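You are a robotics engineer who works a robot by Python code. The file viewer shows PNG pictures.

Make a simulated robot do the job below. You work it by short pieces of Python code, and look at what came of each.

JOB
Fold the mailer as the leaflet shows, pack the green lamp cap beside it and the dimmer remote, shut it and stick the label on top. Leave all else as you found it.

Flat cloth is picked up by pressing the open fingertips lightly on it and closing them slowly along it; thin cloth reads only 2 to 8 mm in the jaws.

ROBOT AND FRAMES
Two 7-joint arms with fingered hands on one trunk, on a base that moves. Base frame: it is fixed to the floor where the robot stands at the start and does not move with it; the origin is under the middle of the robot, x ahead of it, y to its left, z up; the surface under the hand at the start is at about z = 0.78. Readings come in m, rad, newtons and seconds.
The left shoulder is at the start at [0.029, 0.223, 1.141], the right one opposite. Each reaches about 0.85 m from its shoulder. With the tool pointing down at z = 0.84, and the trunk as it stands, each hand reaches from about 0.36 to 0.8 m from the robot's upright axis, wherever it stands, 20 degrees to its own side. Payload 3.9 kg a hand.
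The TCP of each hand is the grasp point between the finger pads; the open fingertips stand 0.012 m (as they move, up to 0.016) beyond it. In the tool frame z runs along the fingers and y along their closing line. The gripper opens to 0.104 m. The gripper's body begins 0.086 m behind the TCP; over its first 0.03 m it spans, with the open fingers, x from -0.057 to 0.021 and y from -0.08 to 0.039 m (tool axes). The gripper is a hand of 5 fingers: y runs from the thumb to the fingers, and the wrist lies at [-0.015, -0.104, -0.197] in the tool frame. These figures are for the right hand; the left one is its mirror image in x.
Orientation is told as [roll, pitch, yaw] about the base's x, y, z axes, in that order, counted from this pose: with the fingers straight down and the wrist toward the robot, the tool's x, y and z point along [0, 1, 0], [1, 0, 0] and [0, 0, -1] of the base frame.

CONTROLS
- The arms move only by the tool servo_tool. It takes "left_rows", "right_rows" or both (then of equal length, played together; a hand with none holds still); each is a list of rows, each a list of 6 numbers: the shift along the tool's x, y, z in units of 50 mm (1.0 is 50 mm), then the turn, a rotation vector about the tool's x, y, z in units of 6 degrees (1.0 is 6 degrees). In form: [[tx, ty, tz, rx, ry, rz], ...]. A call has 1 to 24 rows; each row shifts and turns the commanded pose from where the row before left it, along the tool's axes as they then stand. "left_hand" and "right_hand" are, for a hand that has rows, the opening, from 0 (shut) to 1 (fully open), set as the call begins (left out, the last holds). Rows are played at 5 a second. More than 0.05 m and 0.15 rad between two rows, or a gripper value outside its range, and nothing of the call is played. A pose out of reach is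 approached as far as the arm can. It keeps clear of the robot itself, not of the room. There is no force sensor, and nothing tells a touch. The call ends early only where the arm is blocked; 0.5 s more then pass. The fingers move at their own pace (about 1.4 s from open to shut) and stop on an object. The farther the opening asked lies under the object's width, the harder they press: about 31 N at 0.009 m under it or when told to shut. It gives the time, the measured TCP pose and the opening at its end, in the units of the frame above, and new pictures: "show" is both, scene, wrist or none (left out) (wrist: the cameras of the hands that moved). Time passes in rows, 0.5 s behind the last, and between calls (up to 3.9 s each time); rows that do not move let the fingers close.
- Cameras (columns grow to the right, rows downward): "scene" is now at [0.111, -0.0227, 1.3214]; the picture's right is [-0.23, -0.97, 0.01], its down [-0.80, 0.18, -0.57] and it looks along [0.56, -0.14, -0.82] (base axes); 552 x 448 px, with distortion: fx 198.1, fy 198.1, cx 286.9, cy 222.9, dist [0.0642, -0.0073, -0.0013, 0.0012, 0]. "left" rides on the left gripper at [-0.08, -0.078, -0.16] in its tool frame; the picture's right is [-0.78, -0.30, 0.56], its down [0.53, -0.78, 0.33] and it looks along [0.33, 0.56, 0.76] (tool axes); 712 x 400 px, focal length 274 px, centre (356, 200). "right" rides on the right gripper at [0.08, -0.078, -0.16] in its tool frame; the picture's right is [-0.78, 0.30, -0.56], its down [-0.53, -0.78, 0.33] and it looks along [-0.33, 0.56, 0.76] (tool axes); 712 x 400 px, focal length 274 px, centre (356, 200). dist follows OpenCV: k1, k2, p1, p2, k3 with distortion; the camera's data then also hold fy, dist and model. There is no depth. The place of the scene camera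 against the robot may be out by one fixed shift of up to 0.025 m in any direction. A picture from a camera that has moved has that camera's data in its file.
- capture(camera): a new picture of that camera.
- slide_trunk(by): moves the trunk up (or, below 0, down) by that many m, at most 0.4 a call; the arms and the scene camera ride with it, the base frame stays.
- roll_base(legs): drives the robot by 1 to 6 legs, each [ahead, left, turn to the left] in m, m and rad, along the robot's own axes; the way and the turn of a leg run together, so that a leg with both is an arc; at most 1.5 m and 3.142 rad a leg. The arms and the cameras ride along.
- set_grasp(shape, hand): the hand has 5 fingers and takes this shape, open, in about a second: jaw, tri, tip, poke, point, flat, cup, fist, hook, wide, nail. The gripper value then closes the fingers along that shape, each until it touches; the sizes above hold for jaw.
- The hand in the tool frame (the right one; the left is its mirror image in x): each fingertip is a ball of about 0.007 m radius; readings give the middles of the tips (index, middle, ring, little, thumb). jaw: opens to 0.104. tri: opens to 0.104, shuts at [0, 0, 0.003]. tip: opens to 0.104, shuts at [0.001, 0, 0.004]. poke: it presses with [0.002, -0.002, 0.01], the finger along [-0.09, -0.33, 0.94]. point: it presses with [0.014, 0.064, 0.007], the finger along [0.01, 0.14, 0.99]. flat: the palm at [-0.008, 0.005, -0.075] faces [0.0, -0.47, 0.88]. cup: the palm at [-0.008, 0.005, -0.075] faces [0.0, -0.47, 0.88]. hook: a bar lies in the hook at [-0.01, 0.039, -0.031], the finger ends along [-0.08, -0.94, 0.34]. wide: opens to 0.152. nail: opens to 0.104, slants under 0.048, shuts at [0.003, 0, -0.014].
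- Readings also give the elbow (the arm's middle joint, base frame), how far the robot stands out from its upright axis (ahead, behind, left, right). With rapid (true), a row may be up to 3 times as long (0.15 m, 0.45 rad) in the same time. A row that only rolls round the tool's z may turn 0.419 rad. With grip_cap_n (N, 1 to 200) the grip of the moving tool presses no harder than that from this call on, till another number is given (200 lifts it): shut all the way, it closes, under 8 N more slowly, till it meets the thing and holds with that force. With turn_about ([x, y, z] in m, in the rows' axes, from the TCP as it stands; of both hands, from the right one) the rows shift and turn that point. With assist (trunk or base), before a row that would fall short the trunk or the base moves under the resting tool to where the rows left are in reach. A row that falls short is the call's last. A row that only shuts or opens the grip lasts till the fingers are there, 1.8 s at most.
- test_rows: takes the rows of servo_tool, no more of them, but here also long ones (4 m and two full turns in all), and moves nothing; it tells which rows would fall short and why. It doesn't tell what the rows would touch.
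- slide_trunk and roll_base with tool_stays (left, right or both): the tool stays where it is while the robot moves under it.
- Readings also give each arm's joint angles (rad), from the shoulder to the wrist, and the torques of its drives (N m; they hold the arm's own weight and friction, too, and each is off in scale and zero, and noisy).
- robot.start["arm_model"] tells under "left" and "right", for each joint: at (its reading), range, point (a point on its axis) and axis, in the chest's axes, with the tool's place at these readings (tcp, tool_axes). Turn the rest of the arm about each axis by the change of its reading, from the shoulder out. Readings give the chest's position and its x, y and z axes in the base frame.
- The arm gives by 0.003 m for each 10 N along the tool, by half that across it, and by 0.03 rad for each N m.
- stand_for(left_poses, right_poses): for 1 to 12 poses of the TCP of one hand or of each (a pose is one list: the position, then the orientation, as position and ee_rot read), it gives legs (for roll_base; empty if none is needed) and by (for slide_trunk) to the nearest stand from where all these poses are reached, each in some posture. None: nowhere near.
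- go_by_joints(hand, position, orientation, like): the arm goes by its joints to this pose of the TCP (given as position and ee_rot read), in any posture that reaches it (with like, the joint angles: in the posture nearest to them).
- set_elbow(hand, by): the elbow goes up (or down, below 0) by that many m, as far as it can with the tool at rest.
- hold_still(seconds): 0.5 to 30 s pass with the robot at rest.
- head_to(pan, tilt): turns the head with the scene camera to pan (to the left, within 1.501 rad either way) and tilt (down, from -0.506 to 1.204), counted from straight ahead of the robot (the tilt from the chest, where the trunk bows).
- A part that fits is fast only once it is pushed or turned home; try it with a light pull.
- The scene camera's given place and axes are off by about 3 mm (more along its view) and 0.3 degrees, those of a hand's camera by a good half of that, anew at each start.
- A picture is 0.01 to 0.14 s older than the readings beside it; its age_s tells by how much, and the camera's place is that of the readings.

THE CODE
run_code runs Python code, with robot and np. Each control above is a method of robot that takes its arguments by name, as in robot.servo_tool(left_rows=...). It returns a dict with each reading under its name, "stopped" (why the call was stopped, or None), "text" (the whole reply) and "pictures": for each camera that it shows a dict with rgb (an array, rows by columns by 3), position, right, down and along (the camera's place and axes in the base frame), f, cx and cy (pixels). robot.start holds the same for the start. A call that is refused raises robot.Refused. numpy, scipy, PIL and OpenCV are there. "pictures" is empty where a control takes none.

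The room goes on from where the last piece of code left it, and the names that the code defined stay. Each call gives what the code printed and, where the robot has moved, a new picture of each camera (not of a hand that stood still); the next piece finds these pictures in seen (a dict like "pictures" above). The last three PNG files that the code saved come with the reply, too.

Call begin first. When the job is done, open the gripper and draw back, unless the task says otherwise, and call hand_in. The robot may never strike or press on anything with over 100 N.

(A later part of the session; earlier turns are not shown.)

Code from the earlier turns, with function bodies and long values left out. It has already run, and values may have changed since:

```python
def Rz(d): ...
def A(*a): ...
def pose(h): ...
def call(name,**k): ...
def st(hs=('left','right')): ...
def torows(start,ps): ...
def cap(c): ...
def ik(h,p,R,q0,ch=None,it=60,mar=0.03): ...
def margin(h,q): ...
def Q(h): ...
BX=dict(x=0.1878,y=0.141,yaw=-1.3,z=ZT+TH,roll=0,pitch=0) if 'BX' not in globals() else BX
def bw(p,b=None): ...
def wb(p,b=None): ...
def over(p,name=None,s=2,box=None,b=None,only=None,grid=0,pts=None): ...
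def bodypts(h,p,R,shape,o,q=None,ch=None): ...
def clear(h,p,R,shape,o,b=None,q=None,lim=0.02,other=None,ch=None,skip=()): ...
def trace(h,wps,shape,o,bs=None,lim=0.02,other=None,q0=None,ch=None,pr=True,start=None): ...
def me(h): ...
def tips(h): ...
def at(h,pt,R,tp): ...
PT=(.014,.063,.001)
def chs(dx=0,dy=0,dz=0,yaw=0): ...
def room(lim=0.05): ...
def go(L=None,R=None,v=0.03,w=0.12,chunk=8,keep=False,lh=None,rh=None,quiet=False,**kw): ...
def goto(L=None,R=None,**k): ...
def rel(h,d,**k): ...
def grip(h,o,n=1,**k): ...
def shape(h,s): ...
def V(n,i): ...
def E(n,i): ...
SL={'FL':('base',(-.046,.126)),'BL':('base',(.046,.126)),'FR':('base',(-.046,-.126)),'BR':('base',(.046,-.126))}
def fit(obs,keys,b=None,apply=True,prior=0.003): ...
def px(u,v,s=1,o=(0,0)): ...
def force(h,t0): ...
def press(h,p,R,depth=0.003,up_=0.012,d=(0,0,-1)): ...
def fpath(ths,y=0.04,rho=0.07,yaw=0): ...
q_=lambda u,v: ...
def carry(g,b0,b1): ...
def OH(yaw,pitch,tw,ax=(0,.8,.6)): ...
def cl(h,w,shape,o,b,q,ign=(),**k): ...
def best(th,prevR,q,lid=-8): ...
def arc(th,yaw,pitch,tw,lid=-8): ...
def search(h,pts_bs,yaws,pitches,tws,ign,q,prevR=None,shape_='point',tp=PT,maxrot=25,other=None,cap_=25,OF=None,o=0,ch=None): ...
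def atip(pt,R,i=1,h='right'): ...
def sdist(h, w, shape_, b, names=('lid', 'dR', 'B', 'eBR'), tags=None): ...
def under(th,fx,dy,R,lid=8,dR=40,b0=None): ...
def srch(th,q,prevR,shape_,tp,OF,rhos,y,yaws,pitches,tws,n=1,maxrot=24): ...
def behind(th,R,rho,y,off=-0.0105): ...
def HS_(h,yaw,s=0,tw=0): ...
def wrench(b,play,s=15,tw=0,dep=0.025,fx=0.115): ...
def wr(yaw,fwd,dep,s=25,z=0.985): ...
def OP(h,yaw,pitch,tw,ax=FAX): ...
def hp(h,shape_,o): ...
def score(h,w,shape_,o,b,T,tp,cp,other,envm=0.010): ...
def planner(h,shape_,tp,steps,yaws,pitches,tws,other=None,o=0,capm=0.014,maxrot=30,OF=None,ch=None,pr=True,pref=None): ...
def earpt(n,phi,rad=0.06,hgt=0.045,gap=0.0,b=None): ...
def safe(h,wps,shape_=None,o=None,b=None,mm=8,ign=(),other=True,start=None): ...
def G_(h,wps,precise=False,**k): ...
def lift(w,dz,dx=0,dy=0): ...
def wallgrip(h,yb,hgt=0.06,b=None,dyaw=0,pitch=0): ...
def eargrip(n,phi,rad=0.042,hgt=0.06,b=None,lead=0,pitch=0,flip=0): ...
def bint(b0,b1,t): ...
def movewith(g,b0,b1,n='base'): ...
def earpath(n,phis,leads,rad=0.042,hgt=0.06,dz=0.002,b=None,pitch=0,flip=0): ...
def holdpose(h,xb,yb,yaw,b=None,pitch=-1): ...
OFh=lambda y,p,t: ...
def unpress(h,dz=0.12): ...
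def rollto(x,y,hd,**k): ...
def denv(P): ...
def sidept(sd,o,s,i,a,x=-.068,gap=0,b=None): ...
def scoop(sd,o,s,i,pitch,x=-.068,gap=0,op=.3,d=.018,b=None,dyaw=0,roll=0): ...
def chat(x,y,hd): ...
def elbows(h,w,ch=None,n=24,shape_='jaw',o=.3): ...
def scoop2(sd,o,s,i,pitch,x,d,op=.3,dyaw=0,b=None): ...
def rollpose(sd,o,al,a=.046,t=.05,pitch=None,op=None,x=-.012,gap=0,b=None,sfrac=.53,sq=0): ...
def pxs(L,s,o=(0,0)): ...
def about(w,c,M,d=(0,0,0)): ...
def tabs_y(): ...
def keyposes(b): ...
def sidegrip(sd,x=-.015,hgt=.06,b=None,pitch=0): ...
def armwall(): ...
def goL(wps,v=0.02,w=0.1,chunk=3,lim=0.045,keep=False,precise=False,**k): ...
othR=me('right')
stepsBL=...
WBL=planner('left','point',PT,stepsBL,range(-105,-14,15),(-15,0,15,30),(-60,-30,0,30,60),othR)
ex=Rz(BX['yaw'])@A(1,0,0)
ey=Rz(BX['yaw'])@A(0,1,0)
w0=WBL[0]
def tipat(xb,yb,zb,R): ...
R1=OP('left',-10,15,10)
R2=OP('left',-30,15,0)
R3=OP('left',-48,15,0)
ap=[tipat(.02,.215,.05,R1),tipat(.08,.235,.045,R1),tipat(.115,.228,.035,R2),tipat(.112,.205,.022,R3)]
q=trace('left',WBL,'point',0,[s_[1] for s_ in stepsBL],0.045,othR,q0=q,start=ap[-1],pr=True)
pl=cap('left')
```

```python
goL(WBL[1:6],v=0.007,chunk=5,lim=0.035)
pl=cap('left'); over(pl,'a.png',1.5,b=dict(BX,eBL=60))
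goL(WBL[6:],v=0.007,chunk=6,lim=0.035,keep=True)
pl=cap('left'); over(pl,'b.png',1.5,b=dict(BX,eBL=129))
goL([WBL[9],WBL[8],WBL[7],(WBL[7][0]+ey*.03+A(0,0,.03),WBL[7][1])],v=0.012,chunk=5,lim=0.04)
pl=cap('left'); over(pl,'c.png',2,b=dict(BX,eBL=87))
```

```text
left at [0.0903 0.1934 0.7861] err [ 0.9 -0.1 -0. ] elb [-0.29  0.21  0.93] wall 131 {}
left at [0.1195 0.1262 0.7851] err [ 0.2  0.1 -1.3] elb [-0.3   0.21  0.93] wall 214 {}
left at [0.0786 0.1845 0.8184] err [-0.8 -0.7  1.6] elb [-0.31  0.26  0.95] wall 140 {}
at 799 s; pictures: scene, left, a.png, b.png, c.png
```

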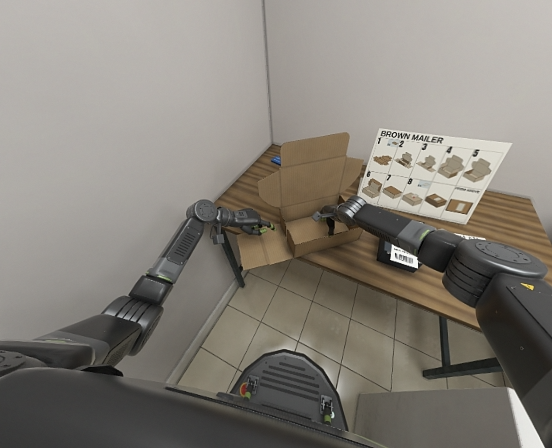

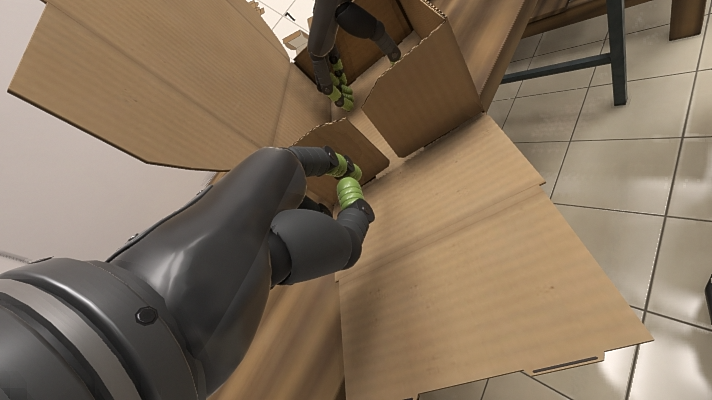

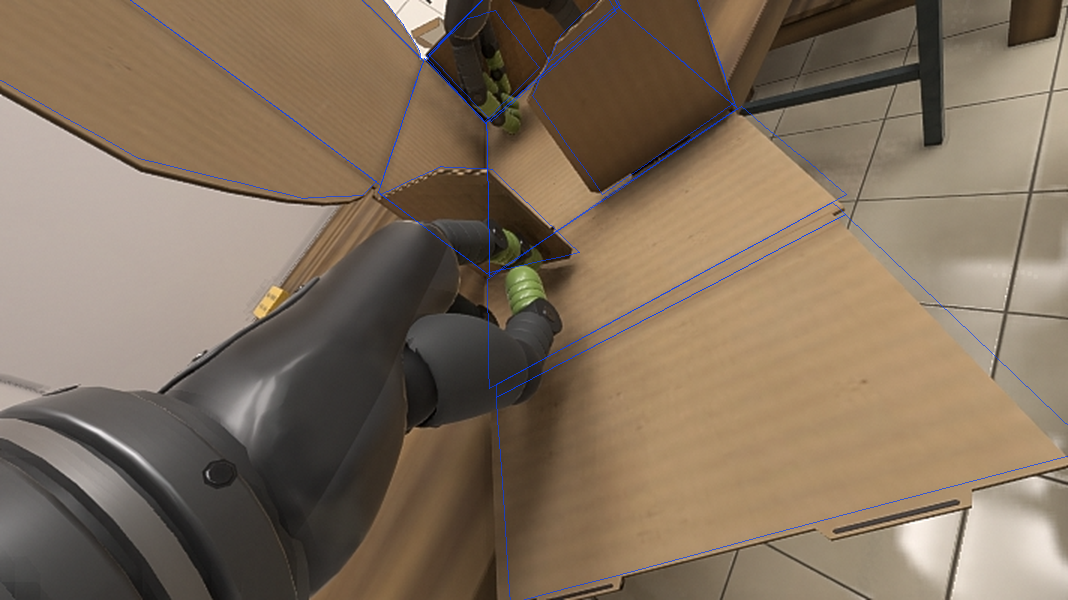

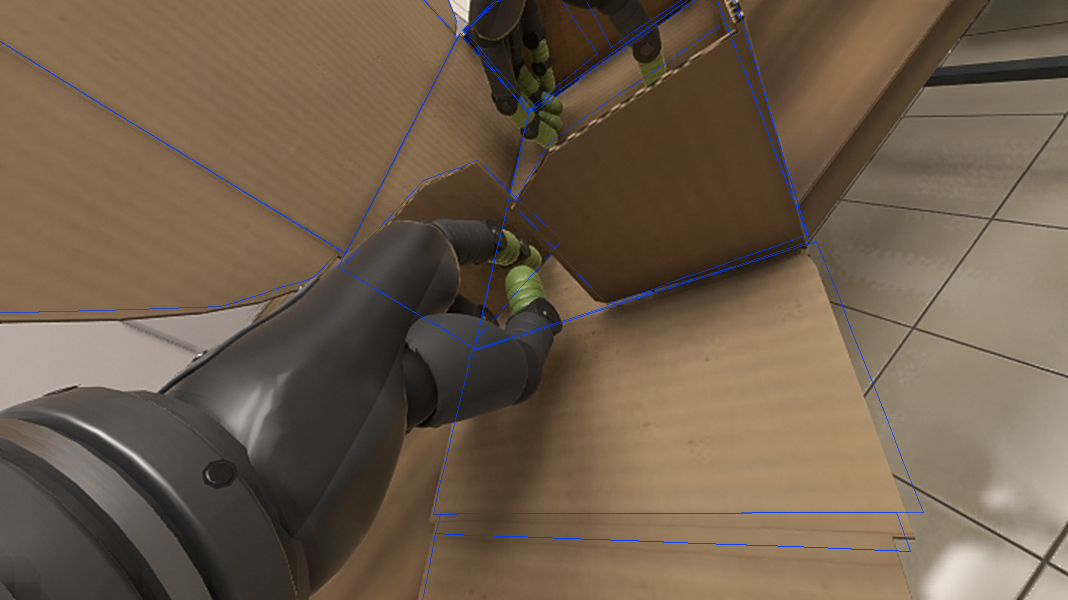

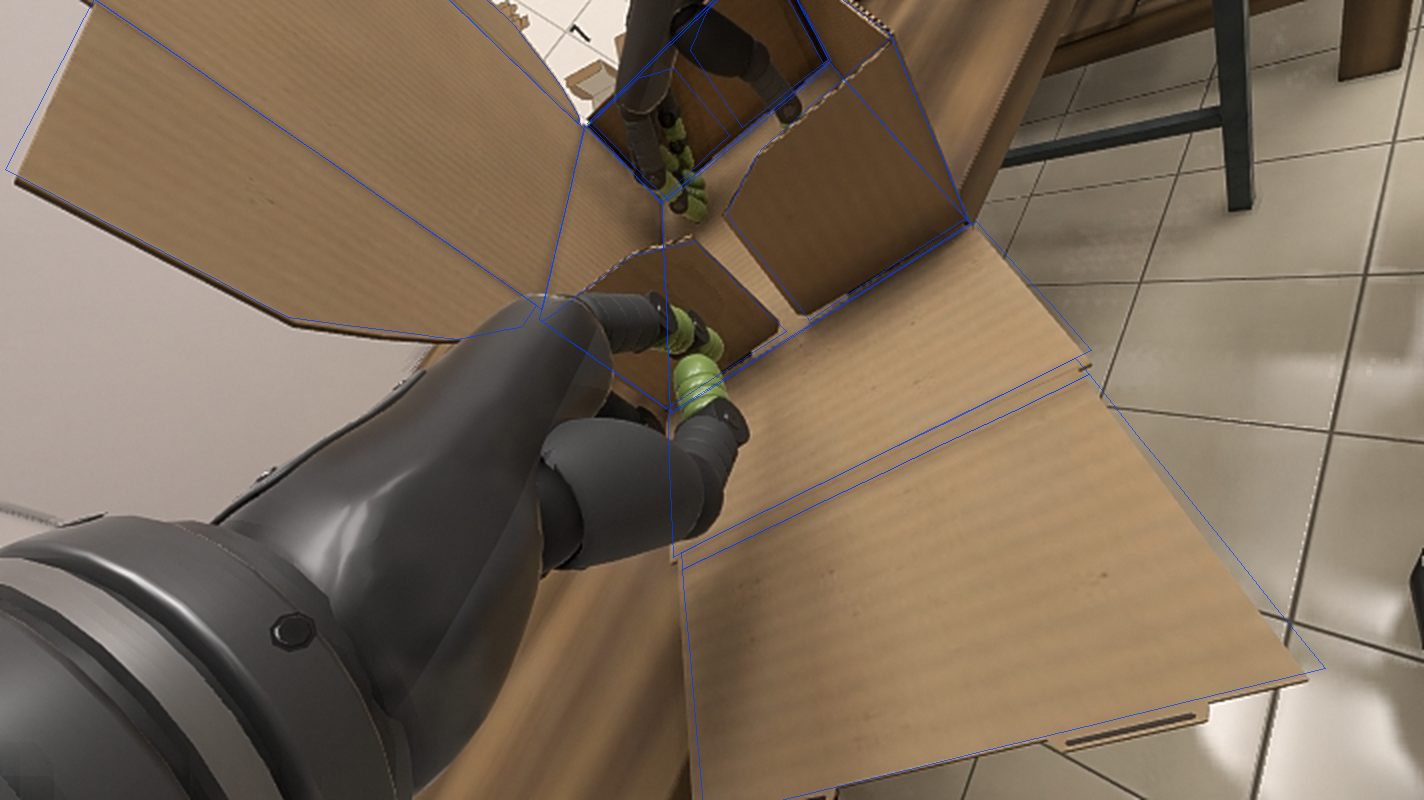

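```python
pr=cap('right')
obs=[(pl,V('iL',1),px(1307,679,2)),(pl,V('oL',1),px(1089,360,2)),(pl,V('oL',2),px(674,562,2)),(pl,V('F',2),px(893,38,2)),(pl,V('F',3),px(972,226,2)),(pl,V('eFL',2),px(725,211,2)),(pl,V('eBL',2),px(692,236,2)),(pl,V('dL',4),px(15,178,2)),(pl,V('B',1),px(585,124,2)),(pr,SL['BL'],px(227,161,2))]
BX.update(eBL=89); fit(obs,['x','y','yaw','F','B','eFL','eBL'])
ex=Rz(BX['yaw'])@A(1,0,0); ey=Rz(BX['yaw'])@A(0,1,0)
rel('left',(0,0,.03),quiet=True); shape('left','jaw'); grip('left',.35,3)
XS=-.02
CF=[(0,0,0,38),(4,1,0,38),(9,2,1,38),(15,5,4,38),(22,10,8,36)]
W_=[scoop('L',o_,s_,i_,p_,x=XS,op=.35,d=.016+min(k,3)*.001) for k,(o_,s_,i_,p_) in enumerate(CF)]
CF2=[(33,13,11,30,XS,.022),(46,14,11,22,XS,.025),(60,14,11,14,XS,.027),(73,14,11,8,XS,.028)]
W_+=[scoop2('L',*c,op=.35) for c in CF2]; WS=[w[0] for w in W_]
w1=(WS[0][0]+ey*.026,WS[0][1]); ap=[lift(w1,.07),w1]
q=trace('left',ap,'jaw',.35,None,0.05,othR); trace('left',WS,'jaw',.35,[w[1] for w in W_],0.04,othR,q0=q,start=w1)
```

```text
fit {'x': 0.2033, 'y': -0.0125, 'yaw': 40.1, 'F': 87.8, 'B': 87.0, 'eFL': 87.9, 'eBL': 90.9} res px [1.6 1.2 3.1 1.6 1.1 0.3 0.  1.9 0.9 0.6]
0 [-0.016  0.216  0.852] e 0.000 m 0.73 [ 0.   0.5  0.2  1.6  1.7 -1.3 -1.4] {'iL:thumb': 45, 'dL:fing': 40, 'dL:palm': 43, 'wallL:wrist': 47}
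1 [-0.016  0.216  0.782] e 0.000 m 0.73 [ 0.1  0.4  0.2  1.3  1.7 -1.3 -1.6] {'iL:thumb': 13, 'wallL:wrist': 47, 'iL:fing': 4, 'table:fing': 48}
0 [0.001 0.197 0.782] e 0.000 m 0.74 [ 0.1  0.4  0.1  1.4  1.7 -1.2 -1.6] {'sL:fing': 34, 'iL:fing': 4, 'iL:thumb': 0, 'table:fing': 32}
1 [0.002 0.196 0.796] e 0.000 m 0.77 [ 0.1  0.4  0.1  1.4  1.7 -1.2 -1.5] {'sL:fing': 36, 'iL:fing': 8, 'iL:thumb': 0, 'table:fing': 39}
2 [0.004 0.193 0.814] e 0.000 m 0.77 [ 0.1  0.4  0.1  1.5  1.7 -1.2 -1.5] {'sL:fing': 40, 'iL:fing': 13, 'iL:thumb': 0}
3 [0.009 0.187 0.841] e 0.000 m 0.78 [ 0.1  0.4  0.1  1.5  1.6 -1.2 -1.4] {'iL:fing': 21, 'iL:thumb': -1}
4 [0.02  0.175 0.872] e 0.000 m 0.80 [ 0.1  0.4  0.1  1.6  1.6 -1.2 -1.2] {'iL:fing': 30, 'iL:thumb': 0}
5 [0.038 0.153 0.901] e 0.000 m 0.78 [ 0.2  0.4 -0.   1.7  1.4 -1.2 -1. ] {'iL:fing': 35, 'iL:thumb': 0}
6 [0.058 0.129 0.921] e 0.000 m 0.75 [ 0.4  0.4 -0.2  1.8  1.2 -1.3 -0.8] {'iL:fing': 34, 'iL:thumb': 0}
7 [0.08  0.103 0.934] e 0.000 m 0.66 [ 0.5  0.4 -0.3  1.7  1.1 -1.3 -0.6] {'iL:fing': 31, 'iL:thumb': 0}
8 [0.102 0.077 0.941] e 0.000 m 0.59 [ 0.7  0.3 -0.4  1.6  1.  -1.4 -0.5] {'iL:fing': 28, 'iL:thumb': 0, 'other:fing': 24}
at 803 s; pictures: scene, left
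```

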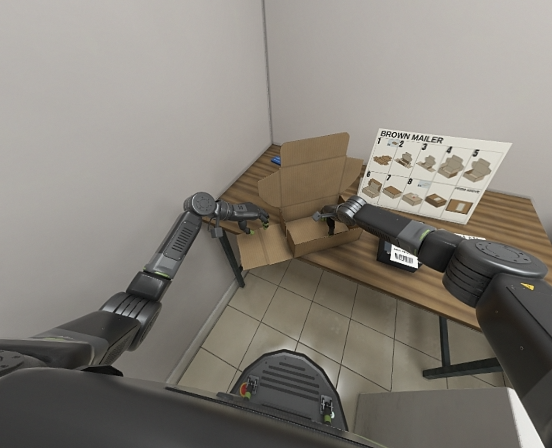

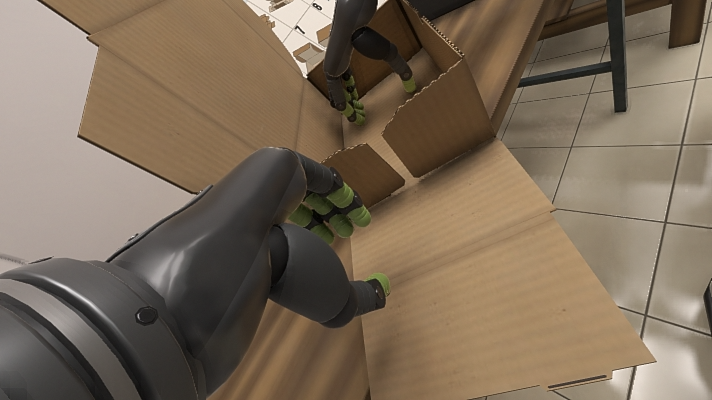

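```python
CF3=[(88,14,11,6,XS,.028),(90,25,21,4,XS,.03),(90,38,33,2,XS,.032),(90,55,40,0,XS,.034),(90,63,48,0,XS,.034),(90,71,57,0,XS,.033)]
W3=[scoop2('L',*c,op=.5) for c in CF3]
for yb,yw in ((-.04,-8),(-.05,15),(-.055,25),(-.06,20)):
    h_=holdpose('right',-.004,yb,yw); q,e=ik('right',*h_,Q('right')); o2=bodypts('right',*h_,'jaw',.6,q)
    m=min(min([v for k,v in clear('left',*w_,'jaw',.5,b,None,0.1,o2).items() if k.startswith('other')]) for w_,b in W3)
    m2=min(min([v for k,v in clear('right',*h_,'jaw',.6,b,None,0.15).items() if k.startswith('iL')]) for w_,b in W3)
    print(yb,yw,round(e,4),round(margin('right',q),2),m,m2,{k:v for k,v in clear('right',*h_,'jaw',.6,None,q,0.02).items() if k[:2] not in ('ba','ta')})
```

```text
-0.04 -8 0.0001 0.69 7 -3 {}
-0.05 15 0.0001 0.69 19 33 {}
-0.055 25 0.0 0.64 20 57 {'sR:palm': 19, 'iR:palm': 19}
-0.06 20 0.0001 0.67 26 52 {'sR:palm': 13, 'iR:fing': 19, 'iR:palm': 12}
at 803 s; pictures: none, as the robot has not moved
```

```python
r=call('servo_tool',right_rows=torows(pose('right'),[lift(pose('right'),.008),lift(pose('right'),.02)]))
hr=holdpose('right',-.004,-.055,22); go(R=[lift(hr,.015)],rh=.6,v=0.01,w=0.08); press('right',*hr,depth=0.008); othR=me('right')
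safe('left',ap,mm=3); goL(ap,v=0.018,chunk=3,precise=True)
pl=cap('left'); over(pl,'a.png',2,pts=tips('left')); pr=cap('right'); over(pr,'b.png',2); print(wb(tips('left')))
```

```text
right at [ 0.2362 -0.0563  0.809 ] err [ 0.5  0.8 -0.5] [0.1 0.3 0.2] w 0.0631 elb [-0.02 -0.33  1.09] 
right at [ 0.2355 -0.0552  0.7942] err [-0.2  1.9  7.7] [ 0.8 -0.4 -0.4] w 0.0611 elb [-0.03 -0.33  1.08] 
right pressing at [ 0.2355 -0.0552  0.7942] tips z [0.7916 0.7912 0.7942 0.8064 0.7911] F [-1.8 -0.7 14.7]
left at [-0.0153  0.2187  0.7828] err [0.3 2.3 0.7] elb [-0.4   0.25  0.93] wall 60 {'left:wallL': 46}
[[-0.0231  0.2953  0.0128]
 [-0.0064  0.2954  0.0117]
 [ 0.0089  0.2976  0.0154]
 [ 0.0242  0.3045  0.0255]
 [-0.0184  0.3373 -0.0176]]
at 814 s; pictures: scene, right, left, a.png, b.png
```

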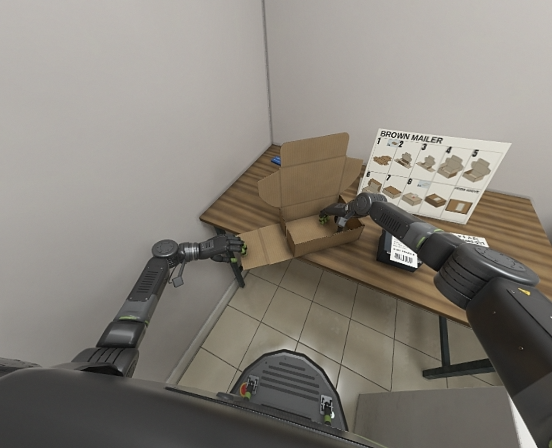

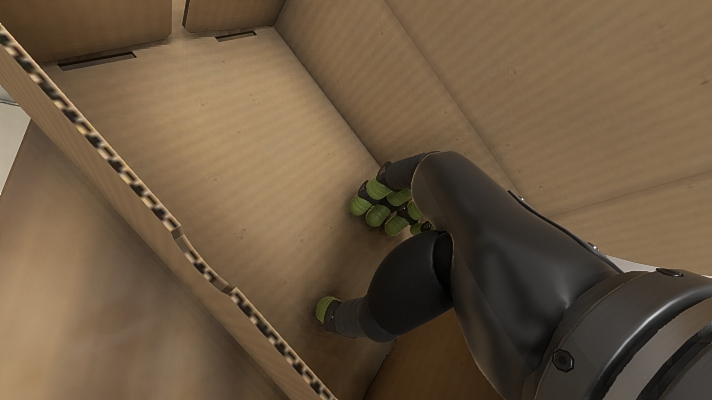

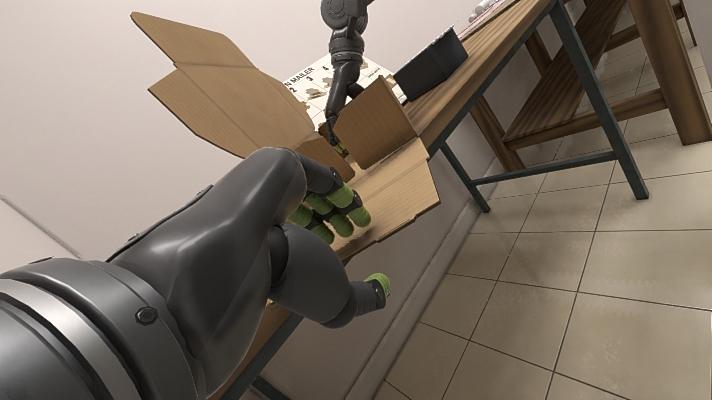

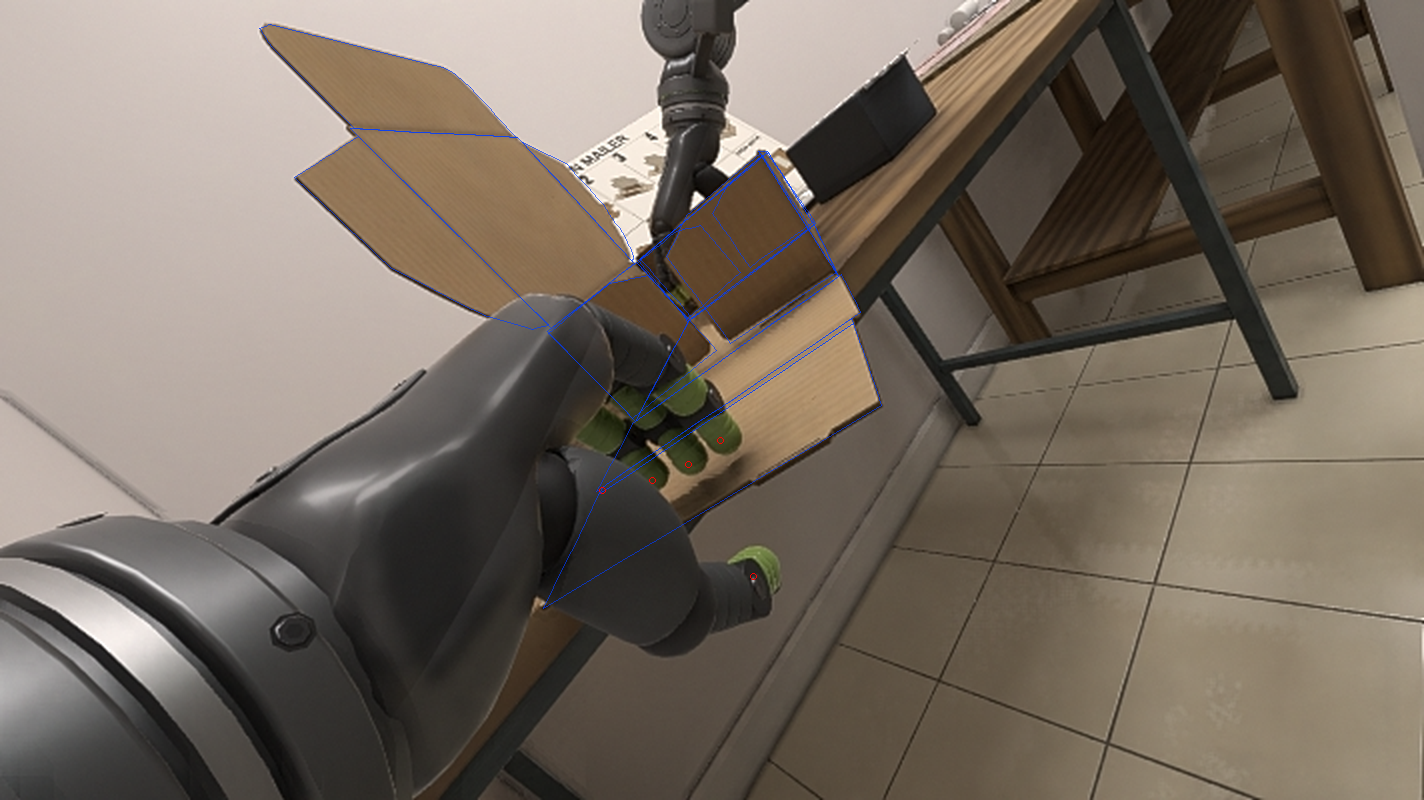

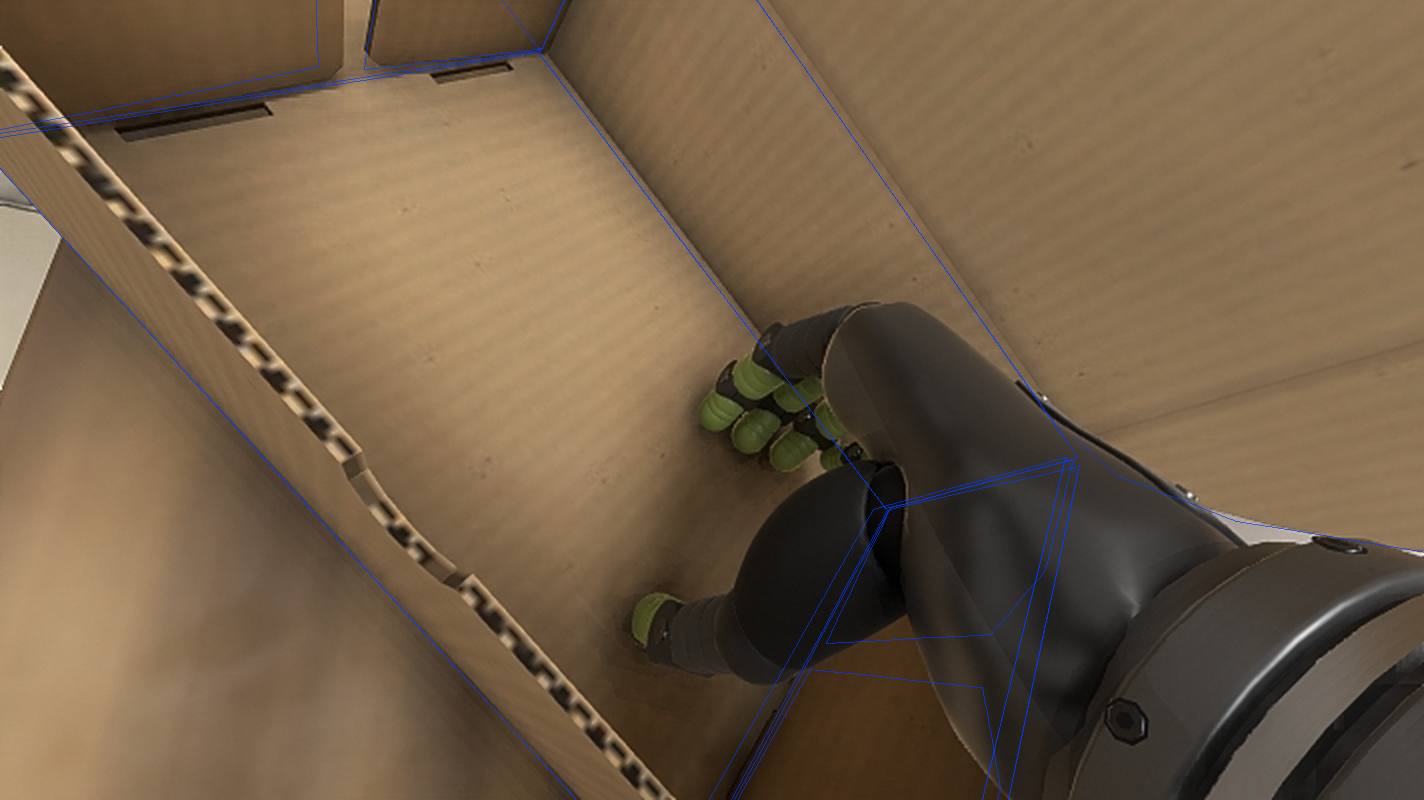

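```python
goL(WS[:5],v=0.008,chunk=6)
pl=cap('left'); over(pl,'a.png',2,b=W_[4][1])
goL(WS[5:8],v=0.008,chunk=6,keep=True)
pl=cap('left'); over(pl,'b.png',2,b=W_[7][1])
```

```text
left at [0.0184 0.1749 0.8738] err [-1.2  0.3  1.5] elb [-0.39  0.26  0.93] wall 105 {}
left at [0.0781 0.1032 0.9357] err [-1.9  0.3  1.5] elb [-0.27  0.27  0.97] wall 151 {}
at 824 s; pictures: scene, right, left, a.png, b.png
```

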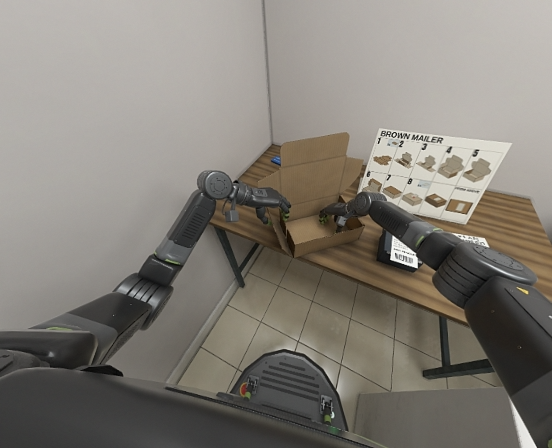

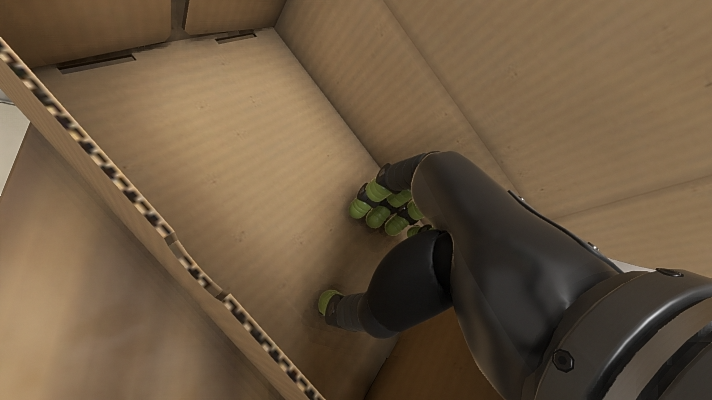

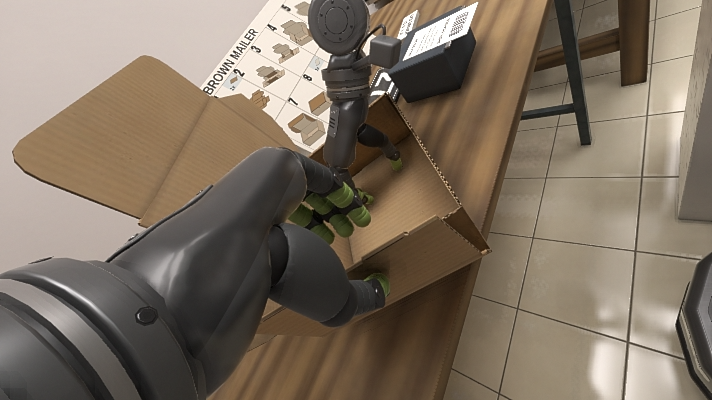

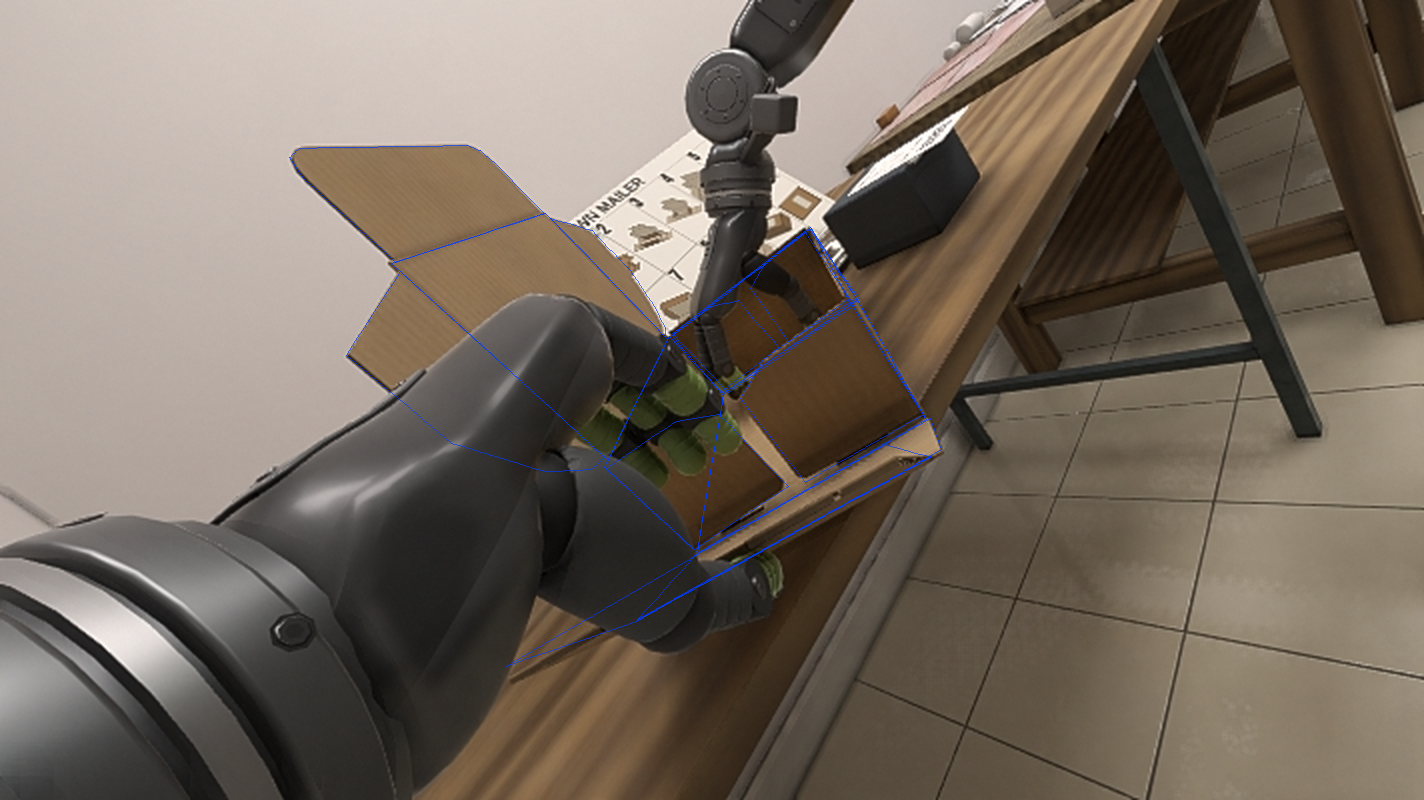

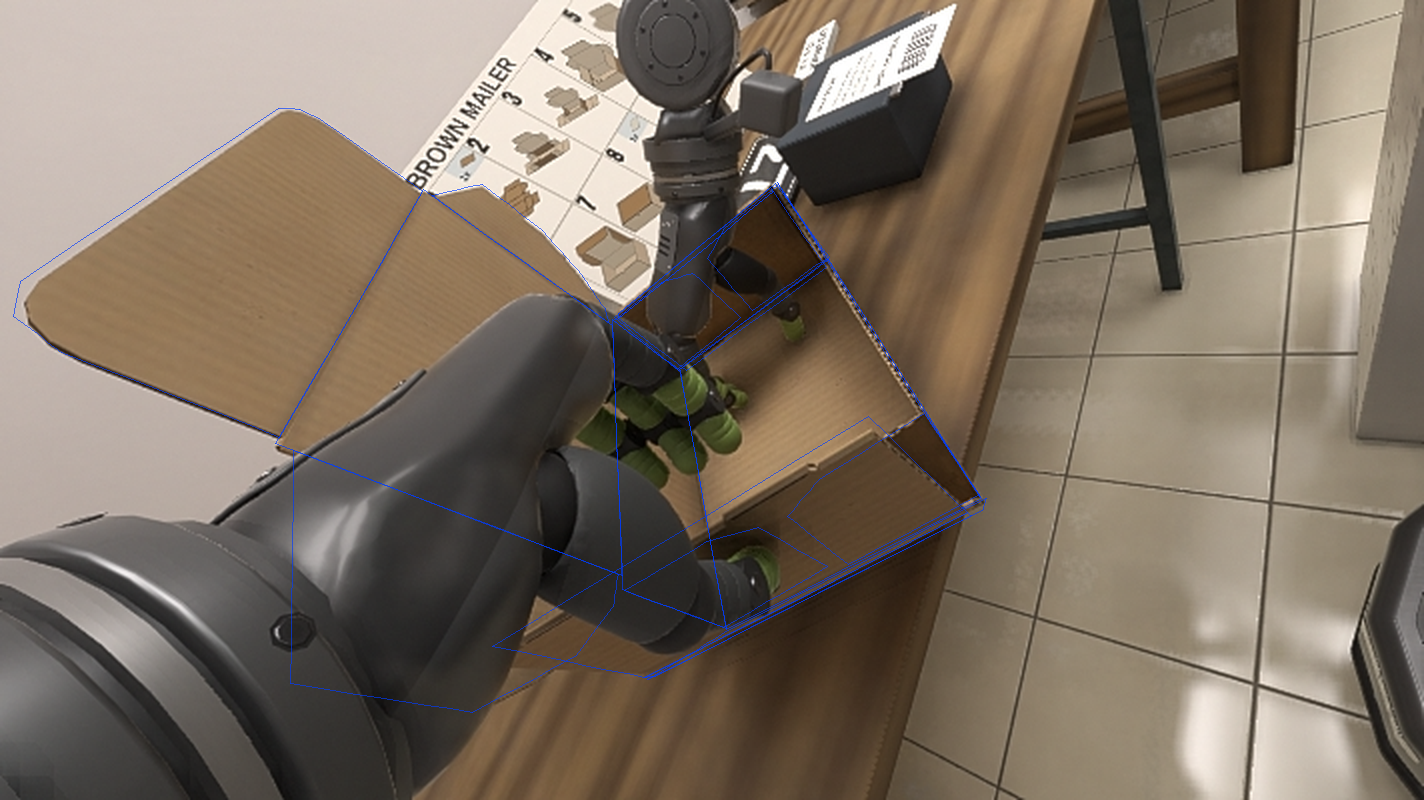

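```python
goL(WS[8:],v=0.008,chunk=6)
w_,b_=scoop2('L',76,14,11,8,XS,.028,op=.5); go(L=[w_],lh=.5,v=0.004,quiet=True)
trace('left',[w[0] for w in W3],'jaw',.5,[w[1] for w in W3],0.025,othR)
goL([w[0] for w in W3[:4]],v=0.007,chunk=6)
pl=cap('left'); over(pl,'a.png',2,b=W3[3][1]); ps=cap('scene'); over(ps,'b.png',8,(250,180,370,270),b=W3[3][1])
```

```text
left at [0.1029 0.0763 0.9383] err [ 0.9 -0.5 -2.3] elb [-0.23  0.25  0.98] wall 168 {}
0 [0.133 0.04  0.942] e 0.000 m 0.59 [ 0.8  0.2 -0.5  1.5  0.9 -1.4 -0.5] {'iL:thumb': 0}
1 [0.149 0.021 0.929] e 0.000 m 0.57 [ 0.8  0.2 -0.5  1.4  0.9 -1.4 -0.5] {'iL:thumb': 0}
2 [0.159 0.008 0.907] e 0.000 m 0.52 [ 0.8  0.1 -0.6  1.3  0.8 -1.3 -0.5] {'iL:thumb': 0}
3 [0.164 0.004 0.882] e 0.000 m 0.50 [ 0.8  0.1 -0.6  1.2  0.8 -1.3 -0.5] {'iL:thumb': 0}
4 [0.164 0.004 0.867] e 0.000 m 0.49 [ 0.8  0.1 -0.6  1.2  0.8 -1.3 -0.5] {'iL:thumb': 0, 'other:fing': 21}
5 [0.161 0.007 0.85 ] e 0.000 m 0.50 [ 0.8  0.1 -0.6  1.2  0.8 -1.2 -0.6] {'iL:thumb': 0, 'other:fing': 20}
left at [0.1648 0.0017 0.8849] err [ 1.2 -1.8  2.5] elb [-0.17  0.19  1.01] wall 222 {}
at 833 s; pictures: scene, left, a.png, b.png
```

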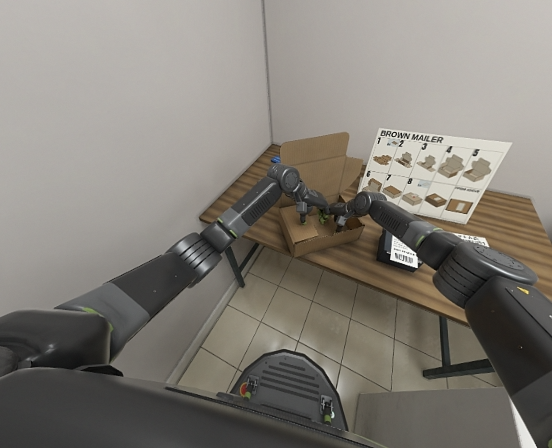

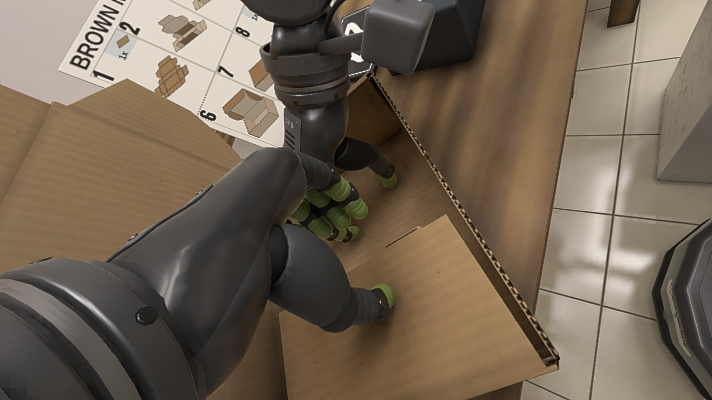

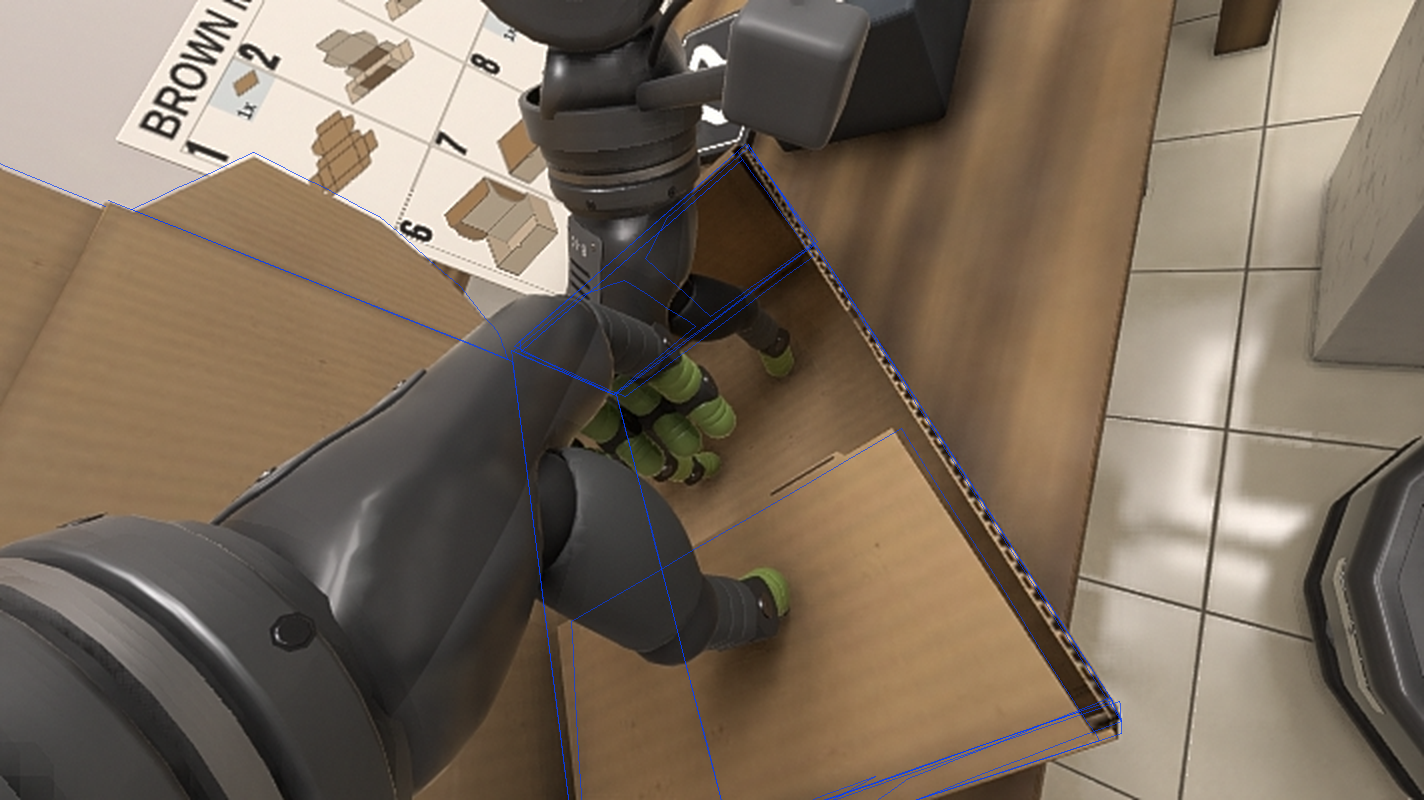

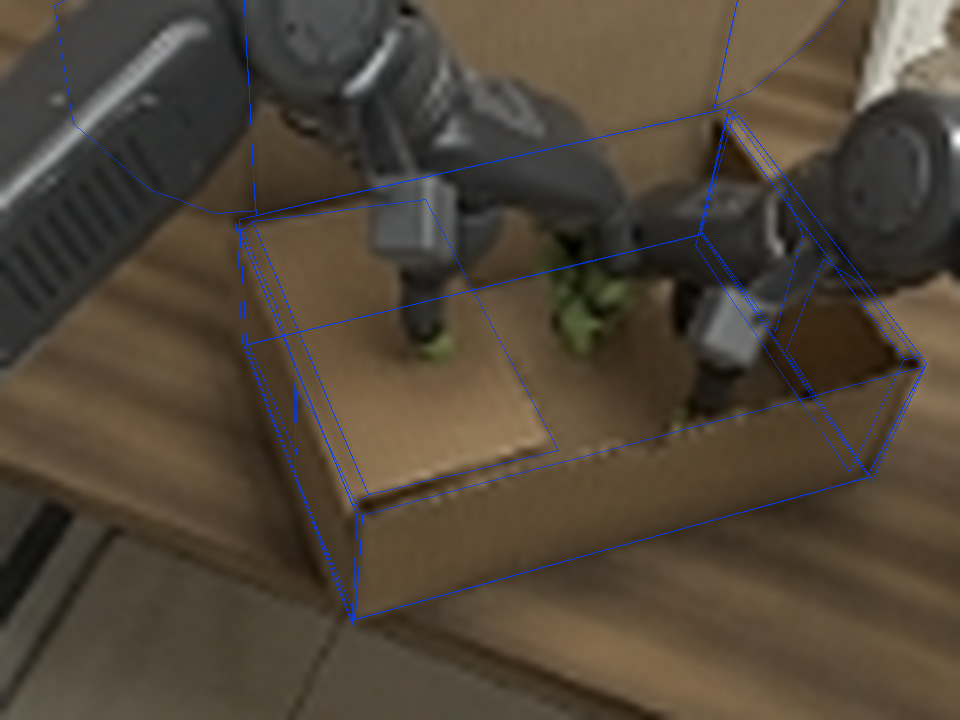

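```python
goL([w[0] for w in W3[4:]],v=0.006,chunk=8)
pl=cap('left'); over(pl,'a.png',1.5,b=W3[5][1])
CF=[(89,62,48,0,XS,.034),(83,54,42,0,XS,.034),(75,48,37,0,XS,.034),(66,44,34,0,XS,.034),(56,39,32,0,XS,.034)]
WS3=[scoop2('L',*c,op=.5)[0] for c in CF]
goL(WS3,v=0.009,chunk=7)
grip('left',.7,2); rel('left',(0,0,.06),v=0.015,quiet=True)
BX.update(oL=57,sL=40,iL=33)
pl=cap('left'); over(pl,'b.png',2); ps=cap('scene'); over(ps,'c.png',8,(250,180,370,270))
```

```text
left at [0.1602 0.0069 0.8491] err [-0.7  0.1 -0.7] elb [-0.18  0.2   1.  ] wall 223 {}
left at [0.1093 0.0675 0.9139] err [-0.3 -0.2 -0.2] elb [-0.21  0.26  1.  ] wall 157 {}
at 842 s; pictures: scene, left, a.png, b.png, c.png
```

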